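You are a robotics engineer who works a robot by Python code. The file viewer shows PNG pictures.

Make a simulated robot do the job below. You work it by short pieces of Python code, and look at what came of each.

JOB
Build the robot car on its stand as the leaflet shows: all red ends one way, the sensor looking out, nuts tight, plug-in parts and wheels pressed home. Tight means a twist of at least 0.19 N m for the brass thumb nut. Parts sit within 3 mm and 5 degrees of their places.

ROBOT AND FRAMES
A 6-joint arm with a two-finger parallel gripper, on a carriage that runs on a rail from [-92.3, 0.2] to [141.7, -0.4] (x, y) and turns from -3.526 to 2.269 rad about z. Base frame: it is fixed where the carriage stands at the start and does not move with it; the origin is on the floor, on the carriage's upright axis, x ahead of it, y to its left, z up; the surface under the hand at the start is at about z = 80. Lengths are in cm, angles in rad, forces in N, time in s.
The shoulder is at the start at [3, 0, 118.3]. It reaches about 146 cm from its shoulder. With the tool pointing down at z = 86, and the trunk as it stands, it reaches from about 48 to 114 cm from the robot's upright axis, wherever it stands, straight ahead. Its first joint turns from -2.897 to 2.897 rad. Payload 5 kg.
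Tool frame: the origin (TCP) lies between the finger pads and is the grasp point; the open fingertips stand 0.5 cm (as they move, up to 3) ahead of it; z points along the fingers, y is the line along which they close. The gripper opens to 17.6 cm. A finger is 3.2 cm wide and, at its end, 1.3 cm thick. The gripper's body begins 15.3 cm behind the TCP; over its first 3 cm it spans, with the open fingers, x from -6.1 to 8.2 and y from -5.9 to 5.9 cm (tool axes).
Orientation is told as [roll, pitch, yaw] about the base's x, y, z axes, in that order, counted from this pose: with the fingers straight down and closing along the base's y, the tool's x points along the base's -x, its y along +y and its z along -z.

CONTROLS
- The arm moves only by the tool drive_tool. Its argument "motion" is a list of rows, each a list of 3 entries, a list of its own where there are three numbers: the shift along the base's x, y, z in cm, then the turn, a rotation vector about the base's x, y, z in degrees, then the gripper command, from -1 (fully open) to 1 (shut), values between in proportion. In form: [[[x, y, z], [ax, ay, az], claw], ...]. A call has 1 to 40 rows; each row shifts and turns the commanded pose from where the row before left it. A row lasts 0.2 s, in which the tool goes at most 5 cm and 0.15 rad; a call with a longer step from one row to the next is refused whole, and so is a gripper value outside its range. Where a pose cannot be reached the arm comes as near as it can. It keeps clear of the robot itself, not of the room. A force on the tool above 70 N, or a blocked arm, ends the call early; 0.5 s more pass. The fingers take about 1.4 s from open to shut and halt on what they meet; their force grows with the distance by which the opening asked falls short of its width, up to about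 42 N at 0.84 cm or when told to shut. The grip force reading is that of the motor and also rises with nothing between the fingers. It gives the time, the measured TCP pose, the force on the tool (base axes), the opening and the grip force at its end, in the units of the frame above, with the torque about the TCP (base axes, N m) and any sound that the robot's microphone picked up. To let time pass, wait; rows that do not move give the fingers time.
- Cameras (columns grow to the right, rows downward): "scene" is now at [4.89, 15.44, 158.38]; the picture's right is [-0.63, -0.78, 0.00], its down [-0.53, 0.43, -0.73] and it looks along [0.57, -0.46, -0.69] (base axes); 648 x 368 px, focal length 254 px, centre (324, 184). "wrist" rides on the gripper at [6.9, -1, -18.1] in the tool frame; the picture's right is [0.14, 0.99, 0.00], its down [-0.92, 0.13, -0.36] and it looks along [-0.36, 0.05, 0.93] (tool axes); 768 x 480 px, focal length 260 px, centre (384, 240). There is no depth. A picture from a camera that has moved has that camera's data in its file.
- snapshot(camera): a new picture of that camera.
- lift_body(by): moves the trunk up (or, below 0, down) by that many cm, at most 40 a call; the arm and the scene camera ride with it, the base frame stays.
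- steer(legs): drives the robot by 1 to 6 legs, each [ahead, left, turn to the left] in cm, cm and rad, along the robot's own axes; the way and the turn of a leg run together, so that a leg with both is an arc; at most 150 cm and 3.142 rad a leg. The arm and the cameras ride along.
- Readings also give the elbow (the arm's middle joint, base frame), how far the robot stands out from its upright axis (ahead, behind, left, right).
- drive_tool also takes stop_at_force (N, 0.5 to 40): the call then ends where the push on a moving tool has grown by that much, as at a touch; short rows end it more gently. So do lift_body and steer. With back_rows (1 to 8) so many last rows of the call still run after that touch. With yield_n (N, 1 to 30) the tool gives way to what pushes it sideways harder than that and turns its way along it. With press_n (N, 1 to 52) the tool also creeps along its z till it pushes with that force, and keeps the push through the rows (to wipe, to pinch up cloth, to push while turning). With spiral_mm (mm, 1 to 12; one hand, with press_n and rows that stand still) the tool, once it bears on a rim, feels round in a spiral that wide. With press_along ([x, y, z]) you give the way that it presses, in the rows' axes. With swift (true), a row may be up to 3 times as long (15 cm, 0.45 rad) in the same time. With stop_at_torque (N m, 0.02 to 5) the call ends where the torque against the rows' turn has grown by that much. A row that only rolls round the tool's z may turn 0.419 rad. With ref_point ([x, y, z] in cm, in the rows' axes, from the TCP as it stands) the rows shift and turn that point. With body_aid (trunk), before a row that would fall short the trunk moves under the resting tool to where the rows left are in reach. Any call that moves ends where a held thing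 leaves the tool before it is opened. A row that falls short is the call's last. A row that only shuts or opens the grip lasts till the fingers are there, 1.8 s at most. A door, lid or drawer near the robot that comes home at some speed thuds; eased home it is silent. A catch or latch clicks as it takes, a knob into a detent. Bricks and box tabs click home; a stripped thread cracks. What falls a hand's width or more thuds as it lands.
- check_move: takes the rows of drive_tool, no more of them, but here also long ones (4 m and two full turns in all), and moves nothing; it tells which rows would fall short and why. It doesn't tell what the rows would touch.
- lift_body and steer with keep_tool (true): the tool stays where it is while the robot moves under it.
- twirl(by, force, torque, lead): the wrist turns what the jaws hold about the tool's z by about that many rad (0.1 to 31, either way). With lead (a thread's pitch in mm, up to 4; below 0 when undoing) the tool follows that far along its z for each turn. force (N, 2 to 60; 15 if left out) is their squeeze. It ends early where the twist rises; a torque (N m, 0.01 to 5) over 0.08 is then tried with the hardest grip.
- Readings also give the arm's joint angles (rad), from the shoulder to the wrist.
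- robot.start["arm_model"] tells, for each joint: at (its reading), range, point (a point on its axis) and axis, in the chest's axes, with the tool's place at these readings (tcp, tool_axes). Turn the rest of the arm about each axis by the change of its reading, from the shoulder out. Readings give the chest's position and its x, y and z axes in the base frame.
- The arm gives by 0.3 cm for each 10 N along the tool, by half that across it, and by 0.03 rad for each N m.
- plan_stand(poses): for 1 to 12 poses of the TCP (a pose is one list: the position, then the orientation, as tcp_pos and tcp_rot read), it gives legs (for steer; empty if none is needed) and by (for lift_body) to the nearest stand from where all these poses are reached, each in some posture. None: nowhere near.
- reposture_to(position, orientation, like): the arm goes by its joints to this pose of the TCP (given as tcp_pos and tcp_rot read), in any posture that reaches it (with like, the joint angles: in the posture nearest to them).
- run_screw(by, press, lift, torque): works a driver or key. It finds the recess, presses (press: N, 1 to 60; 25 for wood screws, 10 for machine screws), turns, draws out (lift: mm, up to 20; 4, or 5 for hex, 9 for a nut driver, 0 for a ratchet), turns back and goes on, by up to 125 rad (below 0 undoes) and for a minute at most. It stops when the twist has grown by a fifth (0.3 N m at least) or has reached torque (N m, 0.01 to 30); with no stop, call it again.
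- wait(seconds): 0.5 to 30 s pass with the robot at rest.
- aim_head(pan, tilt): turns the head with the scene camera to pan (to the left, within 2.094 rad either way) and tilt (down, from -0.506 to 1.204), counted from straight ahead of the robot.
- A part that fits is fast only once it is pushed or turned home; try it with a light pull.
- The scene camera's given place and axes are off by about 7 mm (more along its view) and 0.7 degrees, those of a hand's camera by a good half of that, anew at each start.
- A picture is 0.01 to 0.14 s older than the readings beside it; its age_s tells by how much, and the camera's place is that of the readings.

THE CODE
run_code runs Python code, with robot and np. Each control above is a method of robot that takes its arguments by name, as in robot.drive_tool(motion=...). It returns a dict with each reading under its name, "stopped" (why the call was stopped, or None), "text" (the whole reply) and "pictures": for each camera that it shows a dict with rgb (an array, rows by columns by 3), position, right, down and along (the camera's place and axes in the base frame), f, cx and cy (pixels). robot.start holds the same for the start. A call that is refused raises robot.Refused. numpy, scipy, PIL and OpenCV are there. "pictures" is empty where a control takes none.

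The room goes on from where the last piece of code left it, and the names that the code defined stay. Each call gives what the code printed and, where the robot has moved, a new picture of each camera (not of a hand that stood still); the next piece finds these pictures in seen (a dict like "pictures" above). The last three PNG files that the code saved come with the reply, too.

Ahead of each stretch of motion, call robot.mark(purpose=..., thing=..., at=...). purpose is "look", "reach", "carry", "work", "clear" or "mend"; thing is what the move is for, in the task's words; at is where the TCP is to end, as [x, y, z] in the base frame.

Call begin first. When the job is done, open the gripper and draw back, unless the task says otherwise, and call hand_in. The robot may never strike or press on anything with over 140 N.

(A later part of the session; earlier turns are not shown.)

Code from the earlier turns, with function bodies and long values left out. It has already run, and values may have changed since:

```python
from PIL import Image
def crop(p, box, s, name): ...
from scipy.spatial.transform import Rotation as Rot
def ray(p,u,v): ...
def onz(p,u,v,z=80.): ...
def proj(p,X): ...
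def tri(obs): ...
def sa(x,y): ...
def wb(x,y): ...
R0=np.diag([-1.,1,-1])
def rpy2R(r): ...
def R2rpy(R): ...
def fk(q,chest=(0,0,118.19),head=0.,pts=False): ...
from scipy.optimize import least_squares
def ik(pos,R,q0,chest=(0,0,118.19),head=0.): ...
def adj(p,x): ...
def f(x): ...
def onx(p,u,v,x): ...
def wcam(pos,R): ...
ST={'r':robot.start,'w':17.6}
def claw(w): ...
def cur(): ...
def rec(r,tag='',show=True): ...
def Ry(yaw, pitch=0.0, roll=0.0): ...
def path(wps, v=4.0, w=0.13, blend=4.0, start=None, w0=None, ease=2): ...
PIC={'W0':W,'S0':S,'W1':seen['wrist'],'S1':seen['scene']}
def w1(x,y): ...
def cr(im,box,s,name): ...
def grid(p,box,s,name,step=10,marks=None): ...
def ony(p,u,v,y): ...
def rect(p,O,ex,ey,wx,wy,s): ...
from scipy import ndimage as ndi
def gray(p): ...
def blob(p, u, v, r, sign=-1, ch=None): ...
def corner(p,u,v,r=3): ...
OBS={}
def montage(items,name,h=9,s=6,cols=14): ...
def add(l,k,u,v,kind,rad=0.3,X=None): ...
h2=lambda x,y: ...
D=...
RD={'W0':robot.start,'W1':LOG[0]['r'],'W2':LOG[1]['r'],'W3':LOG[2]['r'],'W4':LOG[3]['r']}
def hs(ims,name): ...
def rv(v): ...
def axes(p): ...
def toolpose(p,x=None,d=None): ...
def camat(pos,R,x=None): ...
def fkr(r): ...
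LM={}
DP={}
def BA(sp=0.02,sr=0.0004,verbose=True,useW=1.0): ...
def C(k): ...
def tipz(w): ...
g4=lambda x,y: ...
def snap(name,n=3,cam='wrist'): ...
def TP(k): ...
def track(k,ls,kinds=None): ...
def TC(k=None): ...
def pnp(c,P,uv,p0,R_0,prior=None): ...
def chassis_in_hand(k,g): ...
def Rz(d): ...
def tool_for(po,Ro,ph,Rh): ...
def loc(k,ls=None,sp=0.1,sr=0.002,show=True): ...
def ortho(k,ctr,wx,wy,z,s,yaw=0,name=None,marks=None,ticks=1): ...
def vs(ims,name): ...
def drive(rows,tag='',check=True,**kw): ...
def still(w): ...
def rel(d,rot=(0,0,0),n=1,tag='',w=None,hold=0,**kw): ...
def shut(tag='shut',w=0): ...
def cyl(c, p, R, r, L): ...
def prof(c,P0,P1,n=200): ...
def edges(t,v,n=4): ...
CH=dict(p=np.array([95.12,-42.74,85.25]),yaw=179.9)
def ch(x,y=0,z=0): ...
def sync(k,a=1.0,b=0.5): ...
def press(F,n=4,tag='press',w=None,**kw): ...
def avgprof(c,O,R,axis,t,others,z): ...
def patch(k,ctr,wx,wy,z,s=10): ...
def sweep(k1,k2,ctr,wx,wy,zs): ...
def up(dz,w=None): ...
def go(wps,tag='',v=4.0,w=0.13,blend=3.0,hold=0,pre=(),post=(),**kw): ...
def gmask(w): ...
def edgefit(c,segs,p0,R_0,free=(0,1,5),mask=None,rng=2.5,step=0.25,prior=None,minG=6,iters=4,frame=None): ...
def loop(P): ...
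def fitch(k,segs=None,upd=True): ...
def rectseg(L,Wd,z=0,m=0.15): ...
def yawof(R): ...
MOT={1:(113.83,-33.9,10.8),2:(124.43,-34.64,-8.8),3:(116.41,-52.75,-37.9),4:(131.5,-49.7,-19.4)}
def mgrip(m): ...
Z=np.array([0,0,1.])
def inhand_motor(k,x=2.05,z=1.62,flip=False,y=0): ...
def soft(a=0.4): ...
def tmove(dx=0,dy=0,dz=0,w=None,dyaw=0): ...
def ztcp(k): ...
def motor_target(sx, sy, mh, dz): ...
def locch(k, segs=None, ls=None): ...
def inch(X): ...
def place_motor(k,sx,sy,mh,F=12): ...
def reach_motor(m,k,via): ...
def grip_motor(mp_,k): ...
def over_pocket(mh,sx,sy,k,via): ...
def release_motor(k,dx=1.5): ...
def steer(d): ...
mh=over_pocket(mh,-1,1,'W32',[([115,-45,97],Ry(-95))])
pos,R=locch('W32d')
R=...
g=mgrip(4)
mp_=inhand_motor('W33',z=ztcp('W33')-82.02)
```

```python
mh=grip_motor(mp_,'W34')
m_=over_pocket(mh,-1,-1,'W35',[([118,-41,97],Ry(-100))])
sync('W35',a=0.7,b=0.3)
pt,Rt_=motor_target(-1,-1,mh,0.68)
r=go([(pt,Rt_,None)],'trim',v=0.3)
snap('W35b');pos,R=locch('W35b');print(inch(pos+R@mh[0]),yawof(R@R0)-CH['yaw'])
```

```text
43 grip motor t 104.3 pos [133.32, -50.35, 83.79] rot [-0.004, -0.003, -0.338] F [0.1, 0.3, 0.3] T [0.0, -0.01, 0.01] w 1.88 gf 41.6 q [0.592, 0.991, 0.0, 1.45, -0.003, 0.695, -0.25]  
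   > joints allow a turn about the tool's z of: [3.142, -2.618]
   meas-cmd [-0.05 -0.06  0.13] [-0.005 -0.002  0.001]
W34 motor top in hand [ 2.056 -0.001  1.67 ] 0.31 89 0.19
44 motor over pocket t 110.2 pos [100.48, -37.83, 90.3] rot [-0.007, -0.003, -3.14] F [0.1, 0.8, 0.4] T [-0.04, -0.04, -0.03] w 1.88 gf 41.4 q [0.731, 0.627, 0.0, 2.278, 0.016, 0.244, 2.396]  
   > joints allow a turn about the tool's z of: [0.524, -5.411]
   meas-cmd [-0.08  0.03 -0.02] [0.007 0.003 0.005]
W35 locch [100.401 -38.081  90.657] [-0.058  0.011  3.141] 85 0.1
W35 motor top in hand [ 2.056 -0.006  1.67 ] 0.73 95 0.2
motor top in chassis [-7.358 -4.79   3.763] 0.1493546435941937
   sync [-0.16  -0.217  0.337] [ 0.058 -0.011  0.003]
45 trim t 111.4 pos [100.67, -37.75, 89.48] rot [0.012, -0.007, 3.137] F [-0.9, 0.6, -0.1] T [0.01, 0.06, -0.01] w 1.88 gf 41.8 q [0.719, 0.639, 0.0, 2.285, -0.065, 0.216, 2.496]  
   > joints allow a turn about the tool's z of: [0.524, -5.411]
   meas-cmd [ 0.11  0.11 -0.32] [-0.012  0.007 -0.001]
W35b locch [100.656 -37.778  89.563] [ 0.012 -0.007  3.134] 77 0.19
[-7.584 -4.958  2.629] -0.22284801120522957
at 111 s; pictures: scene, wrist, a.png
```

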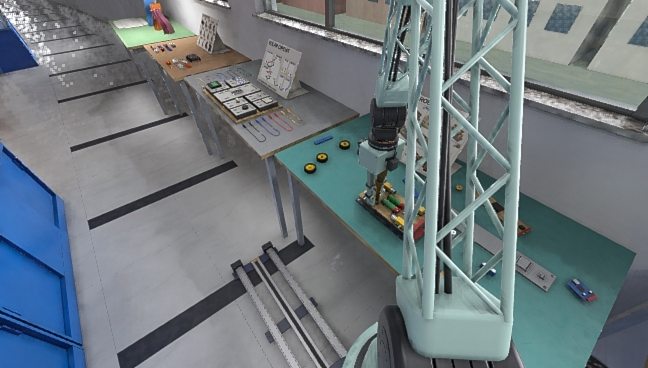

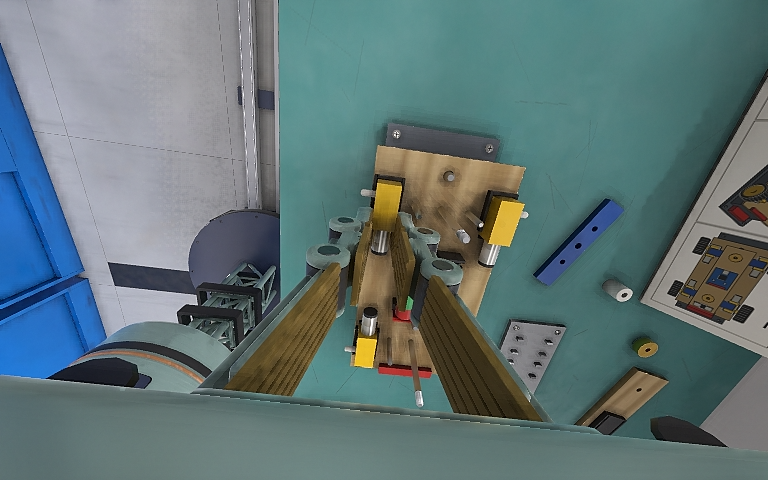

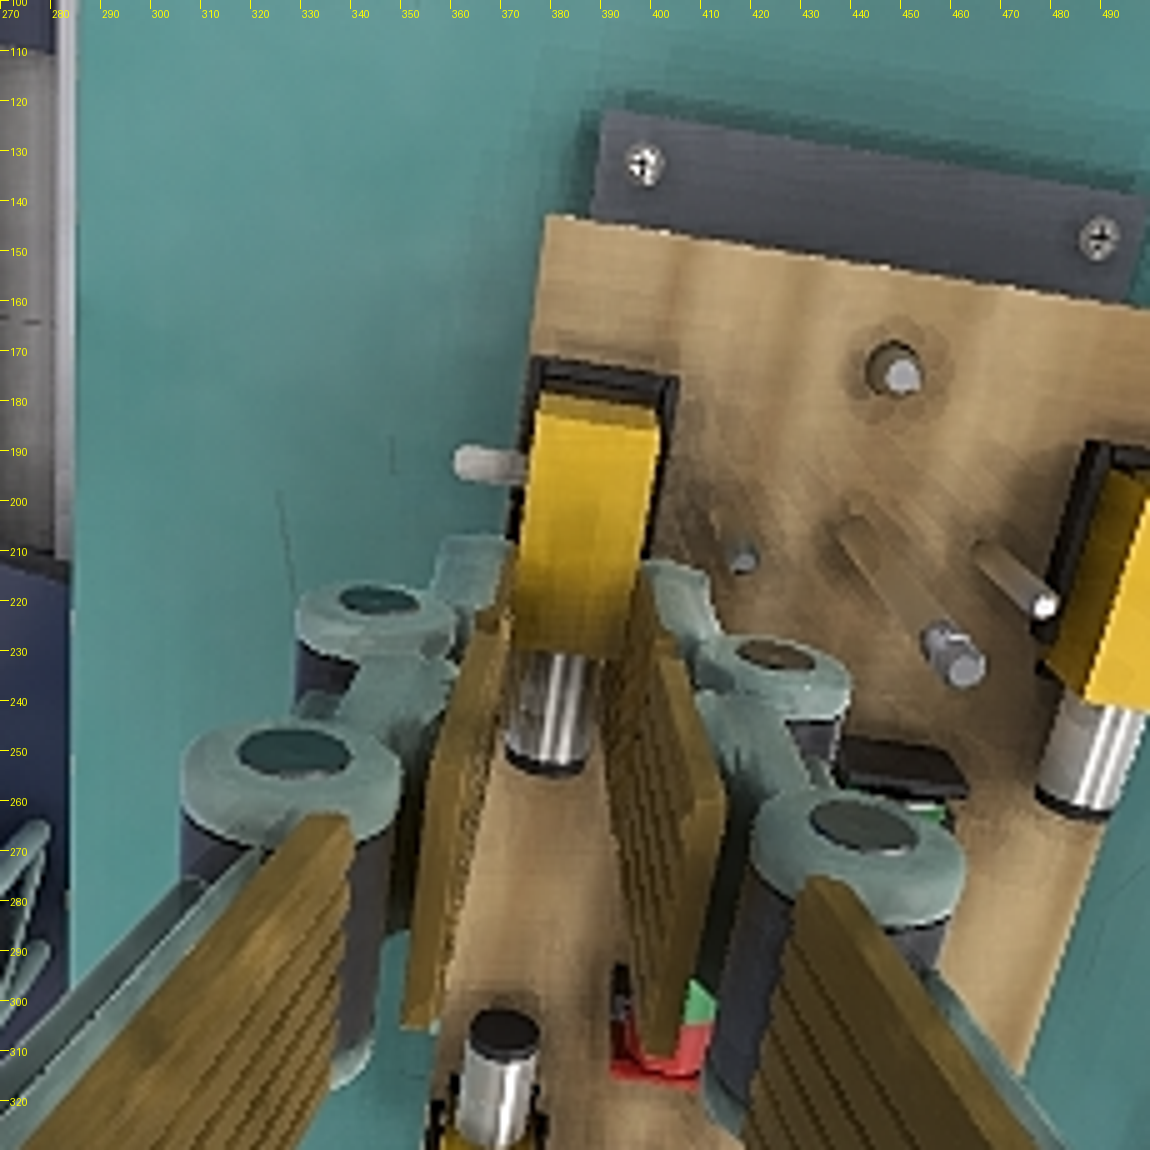

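```python
def edgepts(c,A,B,mask,rg,minG=6):
    I=np.asarray(c['rgb'],float)
    uv=proj(c,A);d=proj(c,A+0.01*B)-uv;d/=np.linalg.norm(d,axis=1)[:,None];N=np.c_[-d[:,1],d[:,0]]
    s=np.arange(-rg-.5,rg+.51,0.1);Q=uv[:,None]+N[:,None]*s[None,:,None];V=0
    for o in (-1,0,1):
        Qq=Q+o*d[:,None];V=V+np.stack([ndi.map_coordinates(I[...,i],[Qq[...,1]-.5,Qq[...,0]-.5],order=1,mode='nearest') for i in range(3)],-1)/3
    G=np.linalg.norm(V[:,10:]-V[:,:-10],axis=-1);G=ndi.gaussian_filter1d(G,3,axis=1,mode='nearest');ss=s[5:-5];j=G.argmax(1)
    ok=(j>0)&(j<len(ss)-1)&(G.max(1)>minG)&(uv[:,0]>3)&(uv[:,0]<765)&(uv[:,1]>3)&(uv[:,1]<477)&((A-c['position'])@c['along']>3)
    if mask is not None: ok&=mask[np.clip(uv[:,1].astype(int),0,479),np.clip(uv[:,0].astype(int),0,767)]==0
    return ok,uv+N*ss[j][:,None],N
def samp(segs,step):
    A=[];B=[]
    for a,b in segs:
        a=np.array(a,float);b=np.array(b,float);n=max(1,int(np.linalg.norm(b-a)/step))
        for t in (np.arange(n)+.5)/n: A.append(a+t*(b-a));B.append((b-a)/np.linalg.norm(b-a))
    return np.array(A),np.array(B)
rob=lambda r:np.sign(r)*np.sqrt(np.log1p(r*r))
def edgefit(c,segs,p0,R_0,free=(0,1,5),mask=None,rng=2.5,step=0.25,prior=None,minG=6,iters=4):
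    A,B=samp(segs,step);x=np.zeros(6);free=list(free)
    T=lambda x,P:P@(rv(x[3:])@R_0).T+p0+x[:3]
    for it in range(iters):
        ok,M,N=edgepts(c,T(x,A),B@(rv(x[3:])@R_0).T,mask,rng if it<2 else min(rng,1.3),minG)
        sc=[1.0,0.6,0.35,0.35,0.35,0.35][it]
        def f(y,raw=False):
            z=np.zeros(6);z[free]=y;r=((proj(c,T(z,A[ok]))-M[ok])*N[ok]).sum(1)
            if raw: return r
            r=rob(r/sc)*0.6
            return r if prior is None else np.r_[r,y/np.array(prior)]
        sol=least_squares(f,x[free]);x[free]=sol.x
    res=f(sol.x,True)
    return p0+x[:3],rv(x[3:])@R_0,dict(n=int(ok.sum()),of=len(A),med=round(float(np.median(np.abs(res))),2),pts=M[ok])
CHSEG=[((12,-6.2,0),(12,-3.4,0)),((12,3.4,0),(12,6.2,0)),((-12,-6.2,0),(-12,6.2,0))]+[((a,y,0),(b,y,0)) for y in (-6.25,6.25) for a,b in [(-11.9,-10.4),(-2.2,2.2),(10.6,11.9)]]
STATIC=['b1a','b1b','b1m','sp1','sp2','nut1','nut2','dkF','dkR','ss1','ss2','ss3','ss4']
def locall(k,ls=None,segs=None,show=None,chs=(0.03,0.03,0.0015)):
    # tool pose from readings + fixed landmarks + chassis edges; the chassis may sit a little off on its pins
    p=PIC[k];mask=gmask(RD[k]['width']);A,B=samp(CHSEG if segs is None else segs,0.25)
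    a,Ra=np.array(RD[k]['tcp_pos']),rpy2R(RD[k]['tcp_rot']);b,Rb=toolpose(p)
    d0=np.r_[(a-b)/2,Rot.from_matrix(Ra@Rb.T).as_rotvec()/2];z=np.r_[d0,0,0,0];Rc=Rz(CH['yaw'])
    cam=lambda z:dict(camat(*toolpose(p,None,z[:6])),rgb=p['rgb'])
    TA=lambda z,P:P@(rv([0,0,z[8]])@Rc).T+CH['p']+[z[6],z[7],0]
    pts={}
    for it in range(4):
        c=cam(z);ok,M,N=edgepts(c,TA(z,A),B@Rc.T,mask,3 if it<2 else 1.3)
        for l in (STATIC if ls is None else ls):
            dist=(LM[l]-c['position'])@c['along'];u,v=proj(c,LM[l]);pts.pop(l,None)
            if dist<5 or not(8<u<760 and 8<v<470) or mask[int(v),int(u)]: continue
            uu,vv=blob(p,u,v,D[l][1]*260/dist,-1 if D[l][0]=='d' else 1)
            if np.hypot(uu-u,vv-v)<(3 if it<2 else 1.0): pts[l]=(uu,vv)
        X=np.array([LM[l] for l in pts]).reshape(-1,3);UV=np.array(list(pts.values())).reshape(-1,2);sc=[1,.6,.35,.35][it]
        def f(z,raw=False):
            c=cam(z);r=((proj(c,TA(z,A[ok]))-M[ok])*N[ok]).sum(1);q=(proj(c,X)-UV).ravel()
            if raw: return r,q
            return np.r_[rob(r/sc)*.6,rob(q/sc)*1.3,(z[:3]-d0[:3])/.08,(z[3:6]-d0[3:])/.0014,z[6:]/np.array(chs)]
        z=least_squares(f,z).x
    r,q=f(z,True);DP[k]=z[:6];CH['p']=CH['p']+[z[6],z[7],0];CH['yaw']+=np.degrees(z[8])
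    pos,R=TP(k);print(k,'loc',pos,R2rpy(R),'edges',int(ok.sum()),round(float(np.median(np.abs(r))),2) if len(r) else None,'pts',list(pts),round(float(np.sqrt(np.mean(q*q))),2) if len(q) else None,'CH',CH['p'][:2],round(CH['yaw'],2))
    if show: grid(p,(0,0,768,440),2,show,step=0,marks=list(M[ok])+list(UV))
    return pos,R
for l in ['ss3','ss4']: print(tri([(C(k),*OBS[l,k]) for k in ['W18','W23','W29']]));LM[l]=tri([(C(k),*OBS[l,k]) for k in ['W18','W23','W29']])[0]
for k in ['W32d','W35','W35b']:
    pos,R=locall(k,show='a.png');print('   motor',inch(pos+R@mh[0]),yawof(R@R0)-CH['yaw'])
grid(PIC['W35b'],(320,150,450,280),8,'b.png')
```

```text
(array([108.175, -47.418,  80.644]), [[-0.2, 0.6], [-0.4, 0.6], [0.1, 0.2]])
(array([108.201, -38.187,  80.574]), [[-0.3, 0.7], [-0.8, 0.5], [0.0, 0.3]])
W32d loc [100.59  -47.66   89.149] [ 0.001  0.003 -3.14 ] edges 94 0.2 pts ['b1a', 'b1b', 'b1m', 'sp1', 'sp2', 'nut2', 'ss4'] 0.2 CH [ 95.125 -42.759] 179.91
   motor [-7.534  4.889  2.236] -359.84671949358733
W35 loc [100.468 -37.814  90.259] [-0.008 -0.003 -3.139] edges 73 0.11 pts ['b1a', 'b1b', 'b1m', 'sp2', 'nut2', 'dkR', 'ss3', 'ss4'] 0.21 CH [ 95.115 -42.766] 179.92
   motor [-7.398 -4.982  3.333] -359.7552471536639
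W35b loc [100.67  -37.802  89.551] [ 0.013 -0.007  3.136] edges 77 0.2 pts ['b1a', 'b1b', 'b1m', 'sp2', 'nut2', 'dkR', 'ss3', 'ss4'] 0.24 CH [ 95.124 -42.777] 179.92
   motor [-7.584 -4.955  2.617] -0.2176355779666892
at 111 s; pictures: a.png, b.png
```

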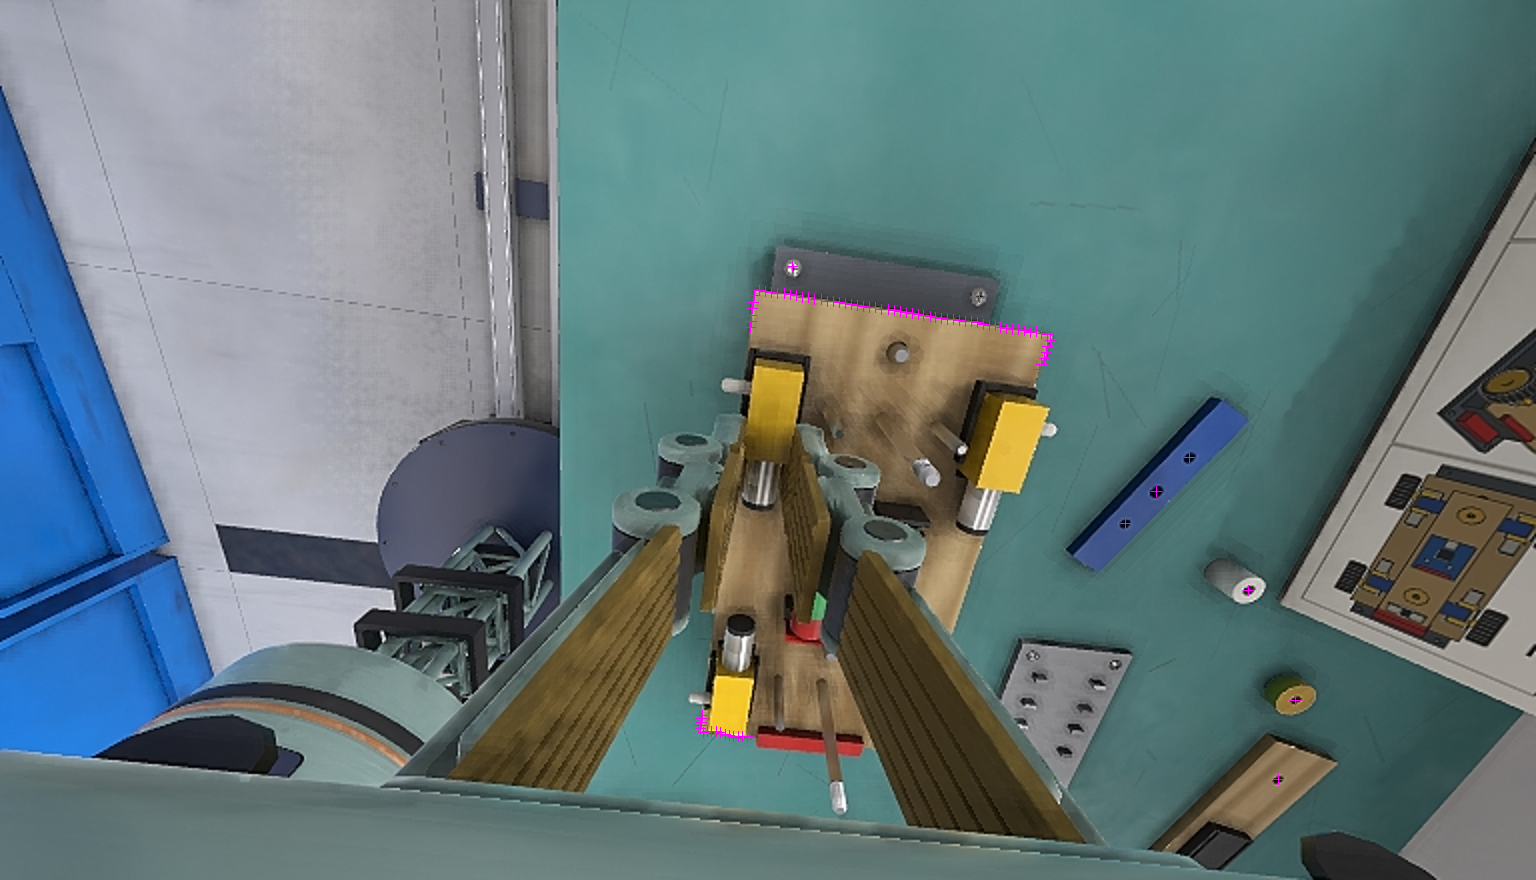

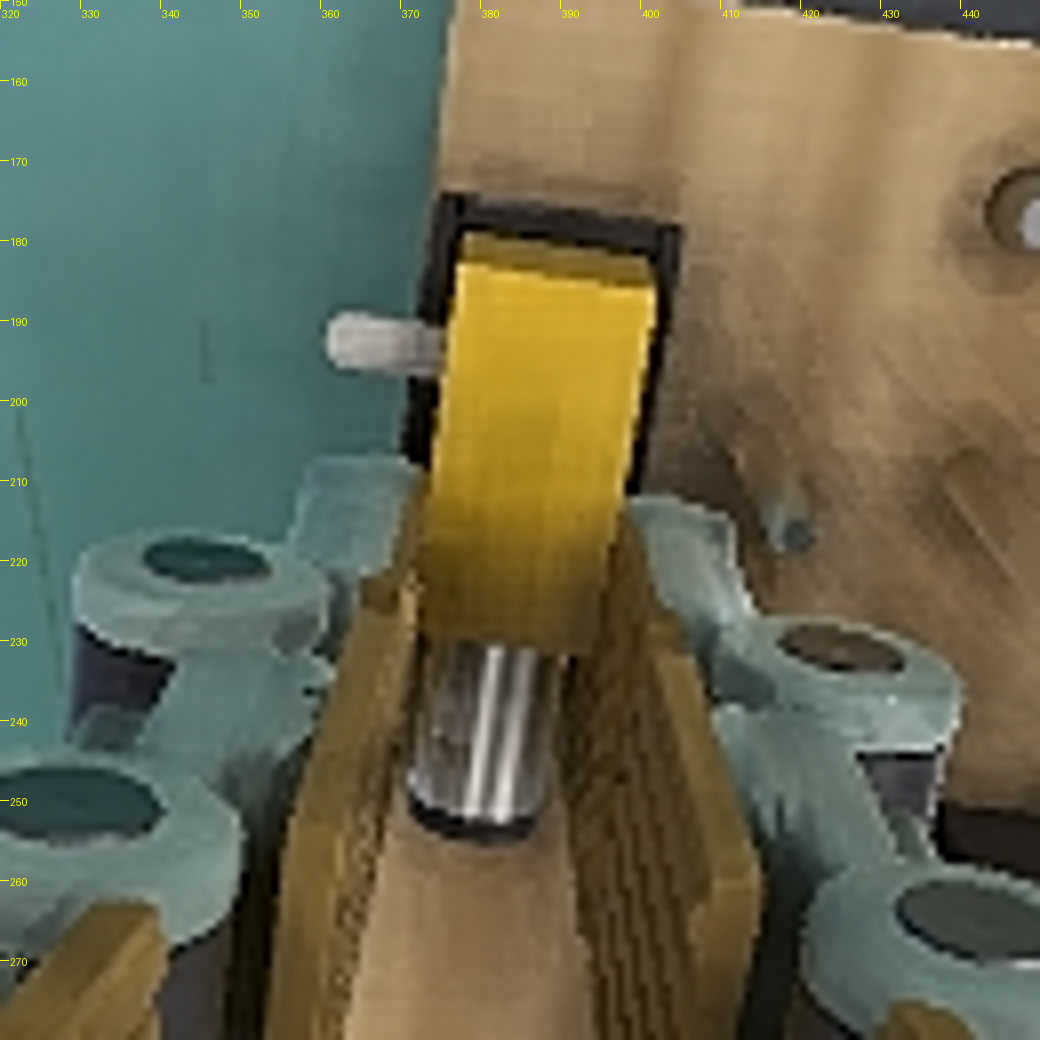

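```python
sync('W35b',a=1,b=0.85)
pt,Rt_=motor_target(-1,-1,mh,0)
r=go([(pt+[0.015,0.01,0.25],Rt_,None),(pt-0.45*Z,None,None)],'seat motor',v=0.25,blend=0.05,stop_at_force=7)
snap('W35c');pos,R=locall('W35c');print(inch(pos+R@mh[0]))
grid(PIC['W35c'],(320,150,450,280),8,'a.png')
# far bar
for k,uv in [('W33',[h2(728,769),h2(770,766),h2(814,762)]),('W29',[h2(621,714),h2(647,718),h2(675,722)])]:
    for l,a in zip(['b2a','b2m','b2b'],uv): OBS[l,k]=blob(PIC[k],*a,2.2);D[l]=('d',.3,{})
    print(k,[onz(C(k),*OBS[l,k],80.55) for l in ['b2a','b2m','b2b']])
e=LM['b1b']-LM['b1a'];yb1=np.degrees(np.arctan2(e[1],e[0]));print(LM['b1m'],yb1,np.linalg.norm(e))
ortho('W35b',LM['b1m'],14,5,80.55,100,yb1,'b.png')
```

```text
sync [ 0.11   0.062 -0.249] [-0.013  0.007 -0.002]
46 seat motor t 112.8 pos [100.58, -37.8, 89.19] rot [0.002, 0.0, 3.142] F [0.0, 0.6, 0.7] T [0.0, -0.01, -0.03] w 1.88 gf 41.6 q [0.728, 0.644, 0.0, 2.285, -0.007, 0.211, 2.424] STOP stopped in row 5: the force on the tool changed by as much as was asked; the commanded pose now lies on the row's line, as far along as the tool got
   > joints allow a turn about the tool's z of: [0.524, -5.411]
   > stopped in row 5: the force on the tool changed by as much as was asked; the commanded pose now lies on the row's line, as far along as the tool got
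   meas-cmd [-0.01  0.08 -0.  ] [-0.002  0.     0.002]
W35c loc [100.55  -37.894  89.174] [0.003 0.    3.141] edges 77 0.1 pts ['b1a', 'b1b', 'b1m', 'sp2', 'nut2', 'dkR', 'ss3'] 0.09 CH [ 95.108 -42.789] 179.92
[-7.491 -4.899  2.253]
W33 [array([151.052, -56.098,  80.55 ]), array([151.193, -53.717,  80.55 ]), array([151.354, -51.301,  80.55 ])]
W29 [array([151.08 , -56.239,  80.55 ]), array([151.266, -53.866,  80.55 ]), array([151.418, -51.453,  80.55 ])]
[ 99.445 -60.546  80.565] -24.392778424749032 4.815435855951985
at 113 s; pictures: scene, wrist, a.png, b.png
```

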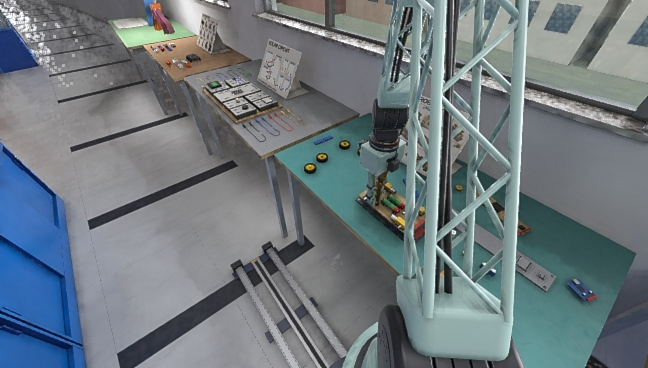

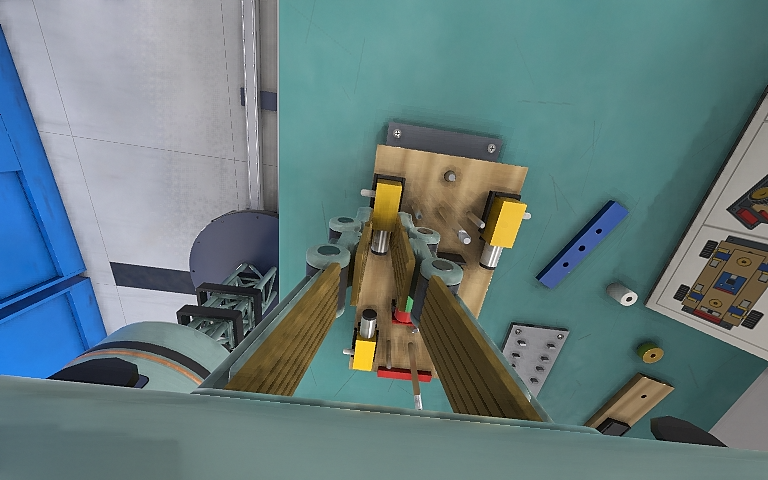

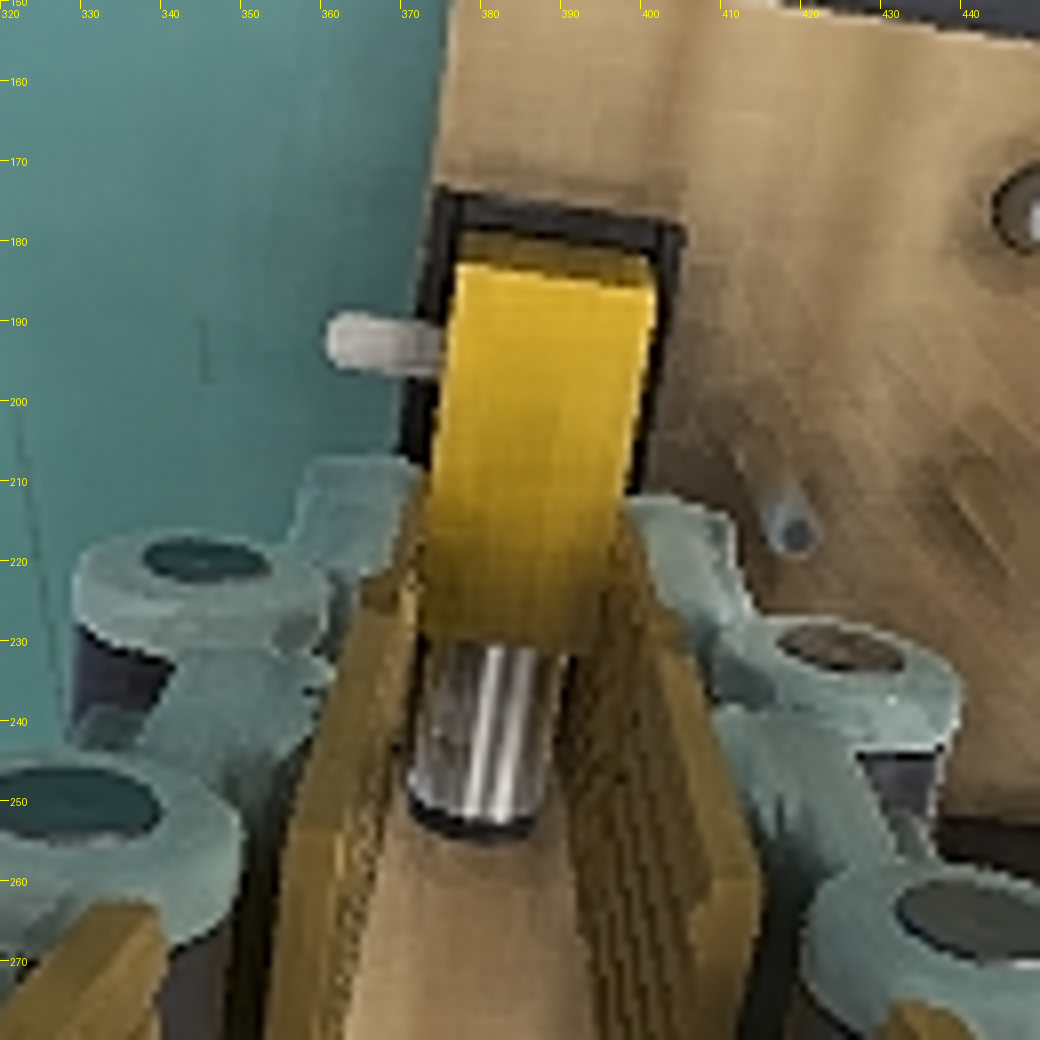

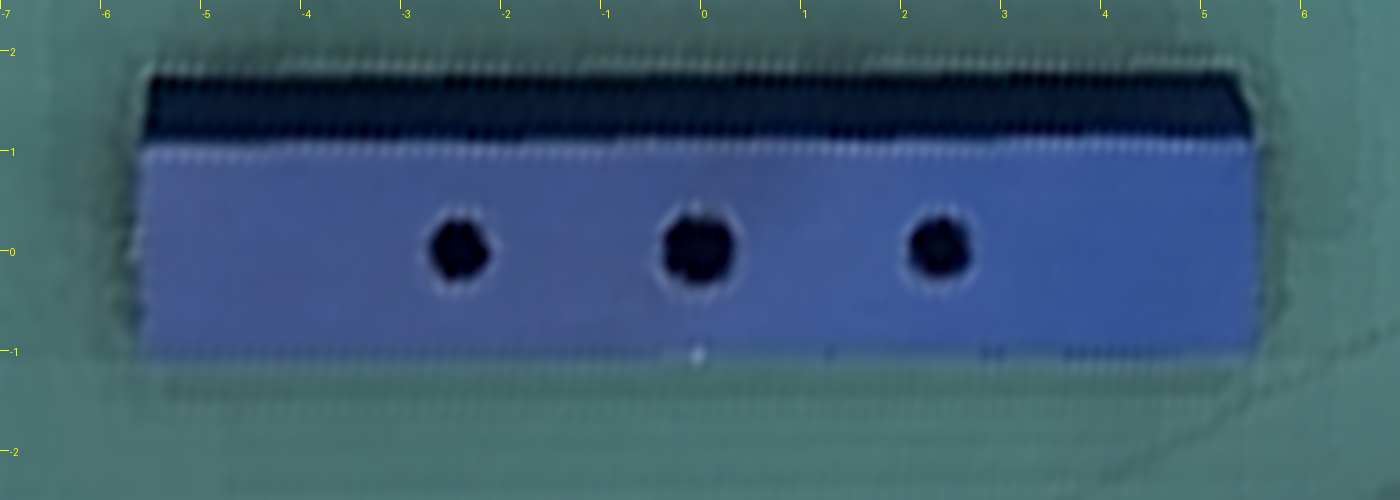

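```python
release_motor('W35c',dx=0.0)
snap('W36');locall('W36');sync('W36',a=0.6,b=0.3)
g=np.array([LM['b1m'][0],LM['b1m'][1],82.8]);robot.mark(purpose='reach',thing='blue bar',at=g.tolist())
r=go([([99.5,-52,97],Ry(yb1-180),3.7),(g+7*Z,None,None),(g,None,None)],'to bar 1');soft(0.3)
snap('W37')
BARP=np.array([[-2.4,0,0],[0,0,0],[2.4,0,0]])
def inhand_bar(k,z):
    c=TC(k);out=[]
    for X,rad in zip(BARP,(.3,.35,.3)):
        X=X+[0,0,z];u,v=proj(c,X);uv=blob(PIC[k],u,v,rad*260/((X-c['position'])@c['along']));out.append(onz(c,*uv,z))
    out=np.array(out);e=out[2]-out[0];print(k,'holes in hand',out.tolist() and np.round(out,3).tolist(),'yaw',round(np.degrees(np.arctan2(e[1],e[0])),2));return out
hb=inhand_bar('W37',ztcp('W37')-80.56)
ortho('W36',CH['p'],26,16,CH['p'][2]+2.2,55,CH['yaw'],'b.png',[np.array([[-1.85,-.95],[1.85,-.95],[1.85,.95],[-1.85,.95],[-1.85,-.95]])+[sx*7.5,sy*4.9] for sx in (-1,1) for sy in (-1,1)])
grid(PIC['W37'],(320,150,450,300),7,'a.png',marks=list(proj(TC(),hb)))
```

```text
sync [-0.036 -0.016 -0.017] [-0.003 -0.     0.001]
47 release t 115.0 pos [100.59, -37.85, 97.56] rot [0.008, 0.006, 3.143] F [-1.1, 0.7, -0.4] T [0.02, 0.0, 0.01] w 3.16 gf 0.1 q [0.728, 0.504, 0.0, 2.262, -0.005, 0.367, 2.423]  
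   > joints allow a turn about the tool's z of: [0.524, -5.411]
   meas-cmd [0.03 0.04 0.08] [-0.007 -0.006  0.002]
W36 loc [100.581 -37.824  97.513] [ 0.008  0.005 -3.141] edges 94 0.1 pts ['b1a', 'b1b', 'b1m', 'sp2', 'nut2', 'dkR', 'ss3', 'ss4'] 0.1 CH [ 95.102 -42.788] 179.95
   sync [0.012 0.054 0.01 ] [-0.007 -0.005  0.001]
48 to bar 1 t 117.4 pos [99.41, -60.67, 82.93] rot [-0.002, -0.001, 2.715] F [-0.5, 0.6, 2.7] T [-0.11, -0.01, -0.01] w 3.65 gf 0.1 q [0.976, 0.845, 0.0, 1.908, 0.002, 0.391, 2.594]  
   > joints allow a turn about the tool's z of: [0.349, -5.585]
   meas-cmd [-0.04 -0.12  0.13] [ 0.002  0.    -0.001]
W37 holes in hand [[-2.447, -0.251, 2.39], [-0.045, -0.279, 2.39], [2.367, -0.288, 2.39]] yaw -0.43
at 117 s; pictures: scene, wrist, b.png, a.png
```

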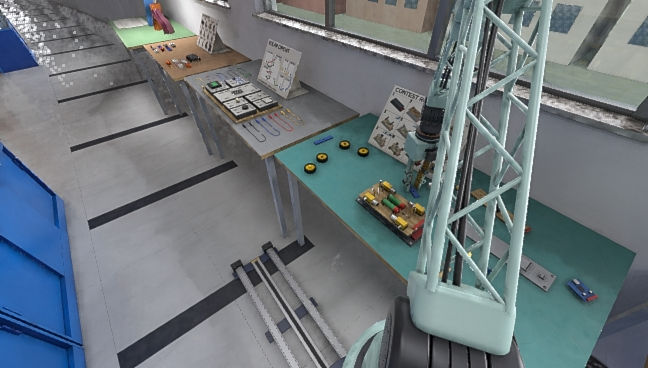

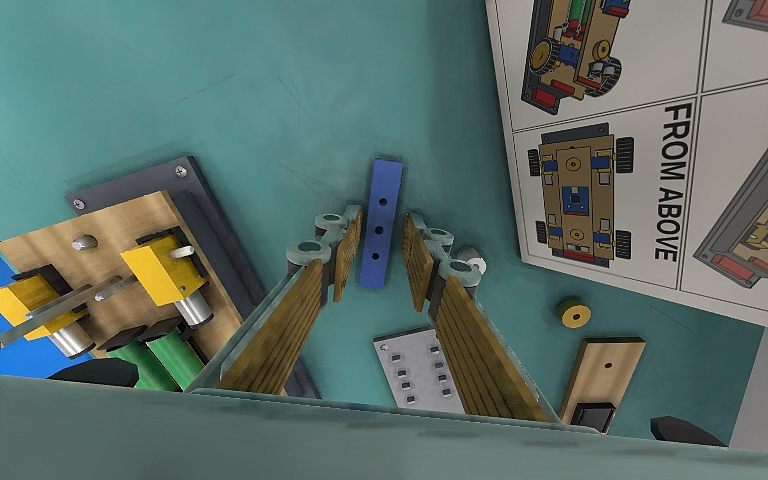

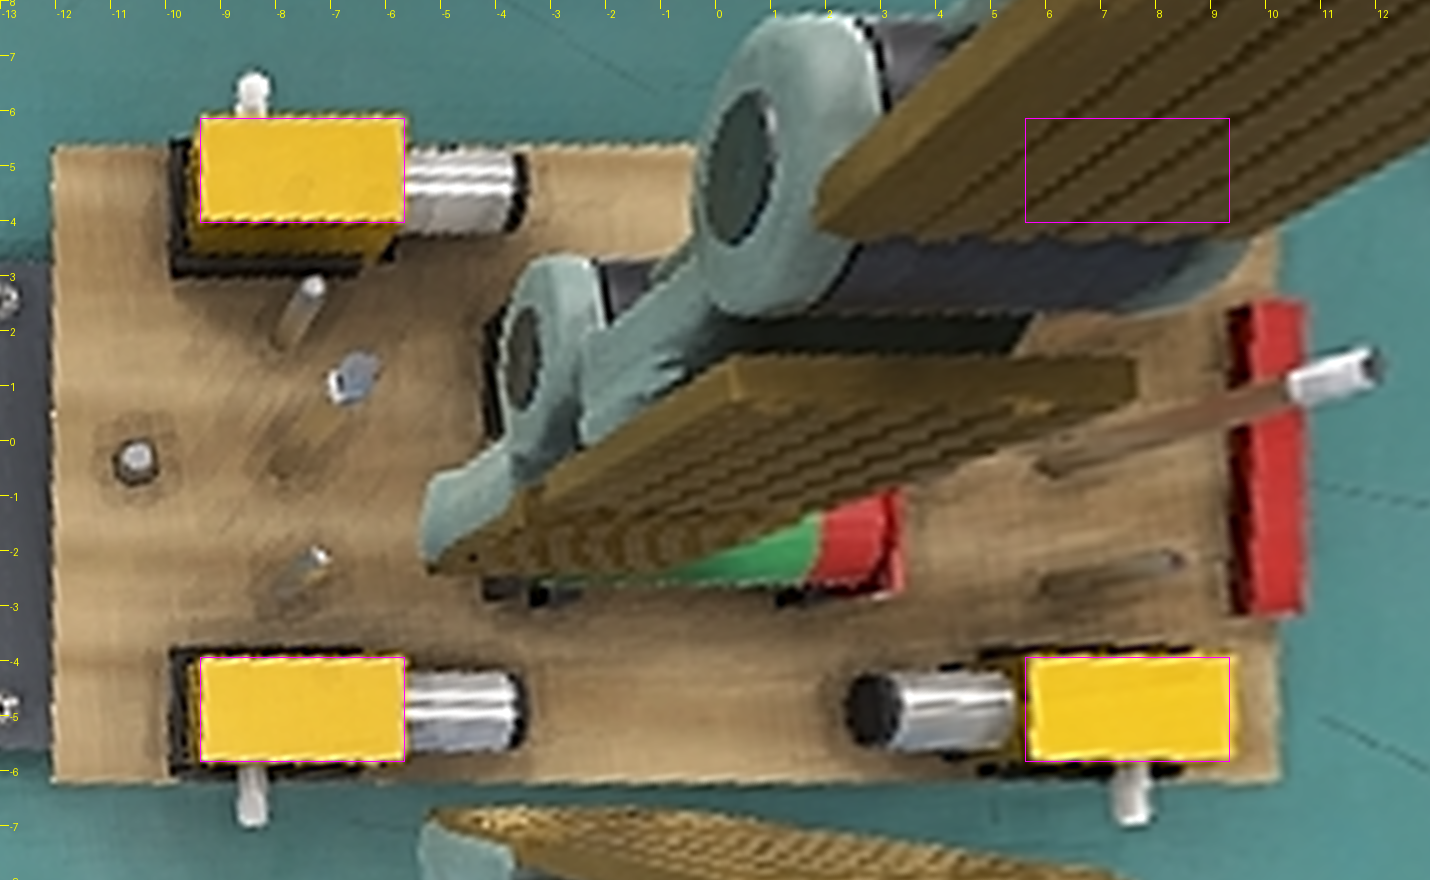

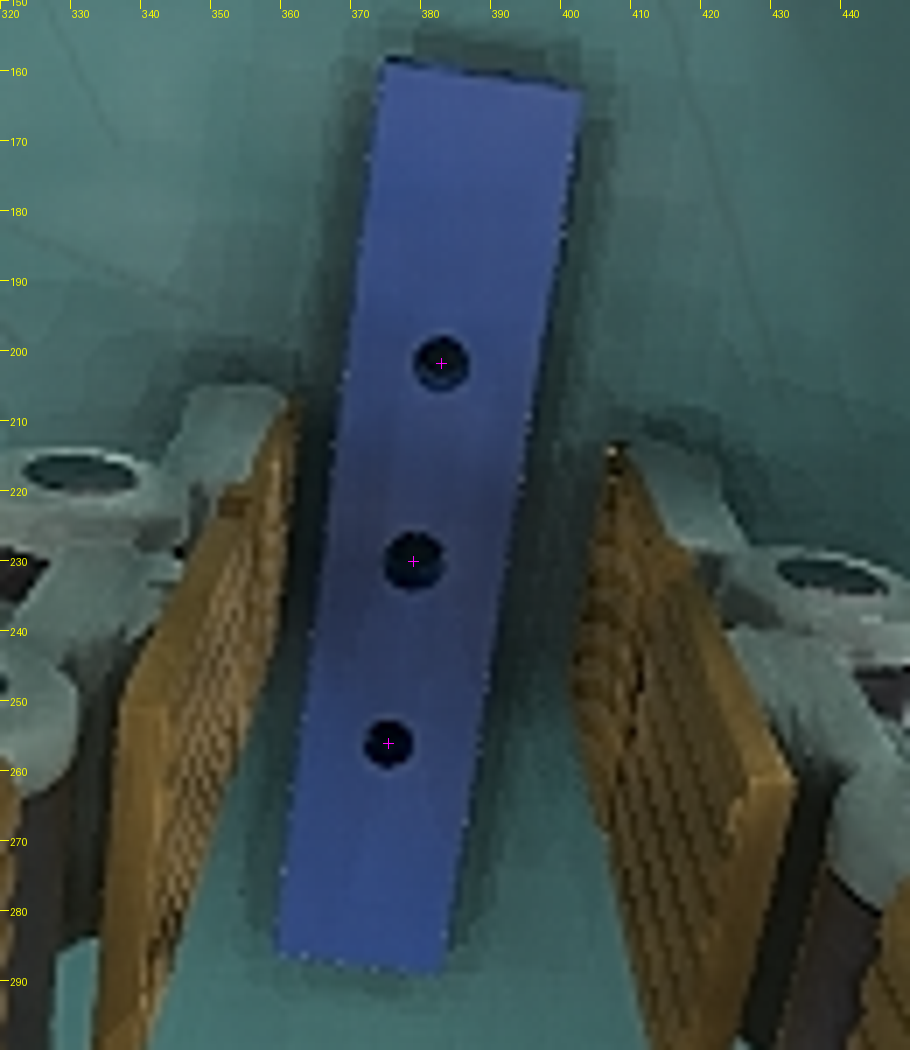

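```python
r=drive([tmove(0,-0.25,-0.07,3.0),still(0)],'grip bar 1');snap('W38')
for l in ['b1a','b1b','b1m']: STATIC.remove(l)
hb=inhand_bar('W38',2.36)
def bar_target(sx,hb,ztop):
    e=hb[2]-hb[0];Rh=Rz(np.degrees(np.arctan2(e[1],e[0]))*0.5)@R0
    return tool_for(ch(7.5*sx,0,ztop),Rz(CH['yaw']-270),hb.mean(0),Rh)
pt,Rt_=bar_target(1,hb,9.0);print(pt,R2rpy(Rt_))
robot.mark(purpose='carry',thing='blue bar',at=bar_target(1,hb,2.95)[0].tolist())
p=ST['cmd'][0]
r=go([(p+[0,0,9],None,None),([95,-54,98.5],Ry(-150),None),(pt+[0,0,2],Rt_,None),(pt,None,None)],'bar 1 over stud',blend=2.5)
snap('W39');pos,R=locall('W39',show='b.png');hb=inhand_bar('W39',2.36);print([inch(pos+R@h) for h in hb])
grid(PIC['W39'],(320,150,450,300),7,'a.png')
```

```text
49 grip bar 1 t 118.3 pos [99.6, -60.59, 82.96] rot [-0.001, 0.0, 2.715] F [0.1, -0.4, -0.2] T [-0.01, 0.03, 0.0] w 2.22 gf 40.9 q [0.97, 0.843, 0.0, 1.913, -0.002, 0.386, 2.601]  
   > joints allow a turn about the tool's z of: [0.349, -5.585]
   meas-cmd [ 0.06 -0.23  0.05] [ 0.001 -0.    -0.001]
W38 holes in hand [[-2.56, 0.021, 2.36], [-0.138, 0.048, 2.36], [2.26, 0.024, 2.36]] yaw 0.03
[ 87.571 -42.636  96.61 ] [ 0.     0.    -1.571]
50 bar 1 over stud t 123.0 pos [87.61, -42.68, 96.42] rot [-0.004, 0.0, -1.569] F [-0.1, 1.1, 0.4] T [-0.05, 0.03, 0.0] w 2.22 gf 41.6 q [0.962, 0.485, 0.0, 2.37, -0.014, 0.29, 0.627]  
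   > joints allow a turn about the tool's z of: [2.443, -3.665]
   meas-cmd [ 0.04 -0.04 -0.19] [-0.     0.004  0.002]
W39 loc [ 87.543 -42.558  96.438] [-0.005 -0.001 -1.57 ] edges 91 0.1 pts ['nut1', 'nut2', 'ss2'] 0.11 CH [ 95.098 -42.799] 179.95
W39 holes in hand [[-2.661, 0.011, 2.36], [-0.328, 0.082, 2.36], [2.058, -0.031, 2.36]] yaw -0.52
[array([7.552, 2.427, 8.829]), array([7.485, 0.094, 8.828]), array([ 7.601, -2.292,  8.827])]
at 123 s; pictures: scene, wrist, b.png, a.png
```

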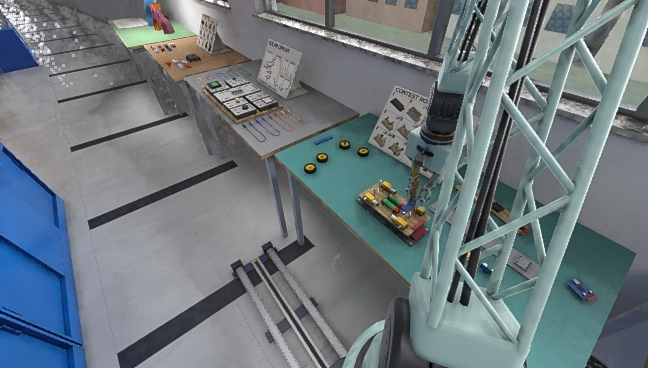

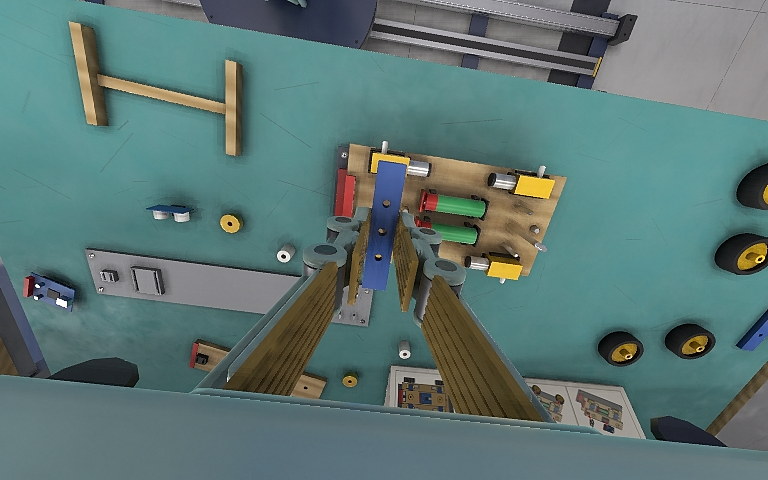

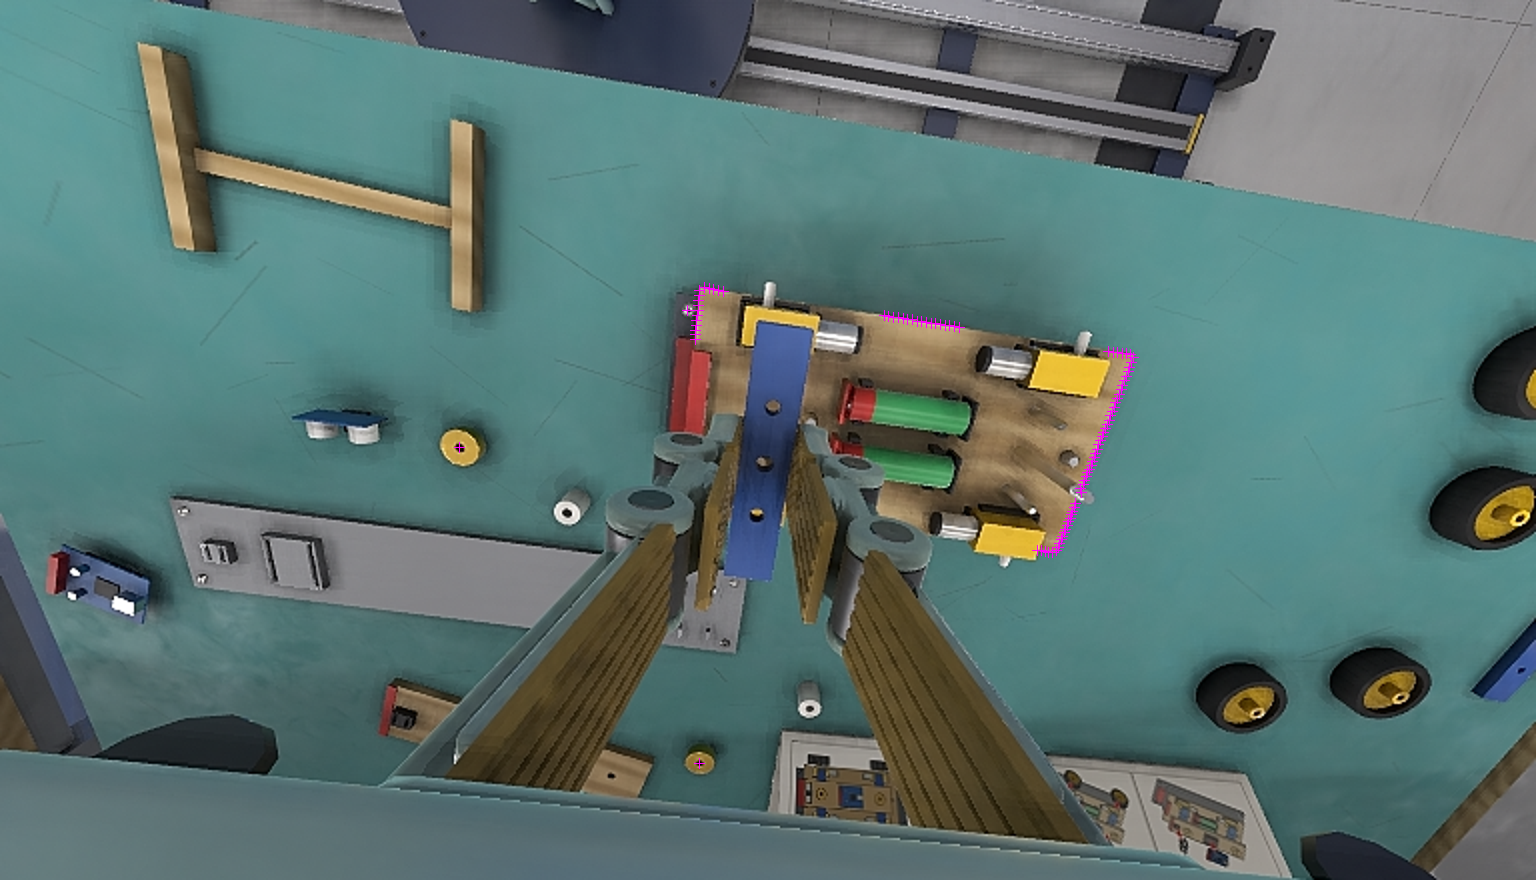

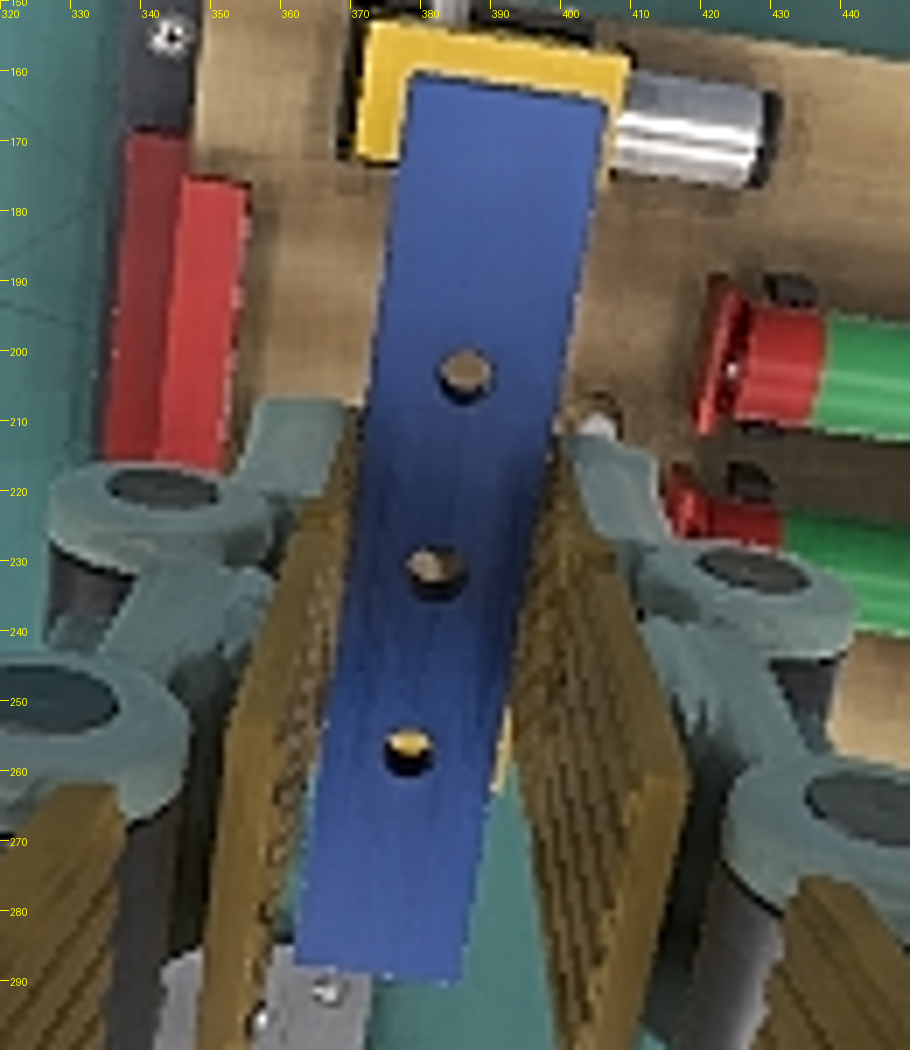

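```python
hb=inhand_bar('W38',2.36)
for k in ['W38','W39']:
    p,R,inf=edgefit(TC(k),rectseg(11.2,2.2),hb.mean(0),R0.copy(),step=0.15);print(k,p,yawof(R@R0),inf['med'])
pos,R=TP('W39');print([inch(pos+R@h) for h in hb])
sync('W39',a=0.75,b=0.4)
pt,Rt_=bar_target(1,hb,8.25)
r=go([(pt,Rt_,None)],'trim',v=0.3,stop_at_force=5)
snap('W40');pos,R=locall('W40');print([inch(pos+R@h) for h in hb])
grid(PIC['W40'],(360,190,410,270),13,'a.png',marks=[proj(C('W40'),ch(7.5,0,7.33))])
```

```text
W38 holes in hand [[-2.56, 0.021, 2.36], [-0.138, 0.048, 2.36], [2.26, 0.024, 2.36]] yaw 0.03
W38 [-0.158  0.025  2.36 ] 0.01936051860402109 0.22
W39 [-0.1    0.004  2.36 ] 0.09804808611220697 0.2
[array([7.543, 2.326, 8.829]), array([ 7.519, -0.096,  8.828]), array([ 7.546, -2.494,  8.826])]
   sync [-0.028  0.078 -0.172] [-0.001  0.005  0.001]
51 trim t 124.3 pos [87.5, -42.64, 96.0] rot [-0.002, -0.002, -1.569] F [-0.9, 0.3, 0.4] T [0.0, 0.02, -0.03] w 2.22 gf 41.2 q [0.963, 0.496, 0.0, 2.37, -0.014, 0.278, 0.623]  
   > joints allow a turn about the tool's z of: [2.443, -3.491]
   meas-cmd [-0.07  0.01  0.14] [-0.002  0.002  0.002]
W40 loc [ 87.498 -42.697  95.926] [-0.004 -0.001 -1.571] edges 92 0.09 pts ['nut1', 'nut2', 'ss2'] 0.12 CH [ 95.097 -42.801] 179.95
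[array([7.584, 2.464, 8.319]), array([7.559, 0.042, 8.316]), array([ 7.586, -2.355,  8.313])]
at 124 s; pictures: scene, wrist, a.png
```

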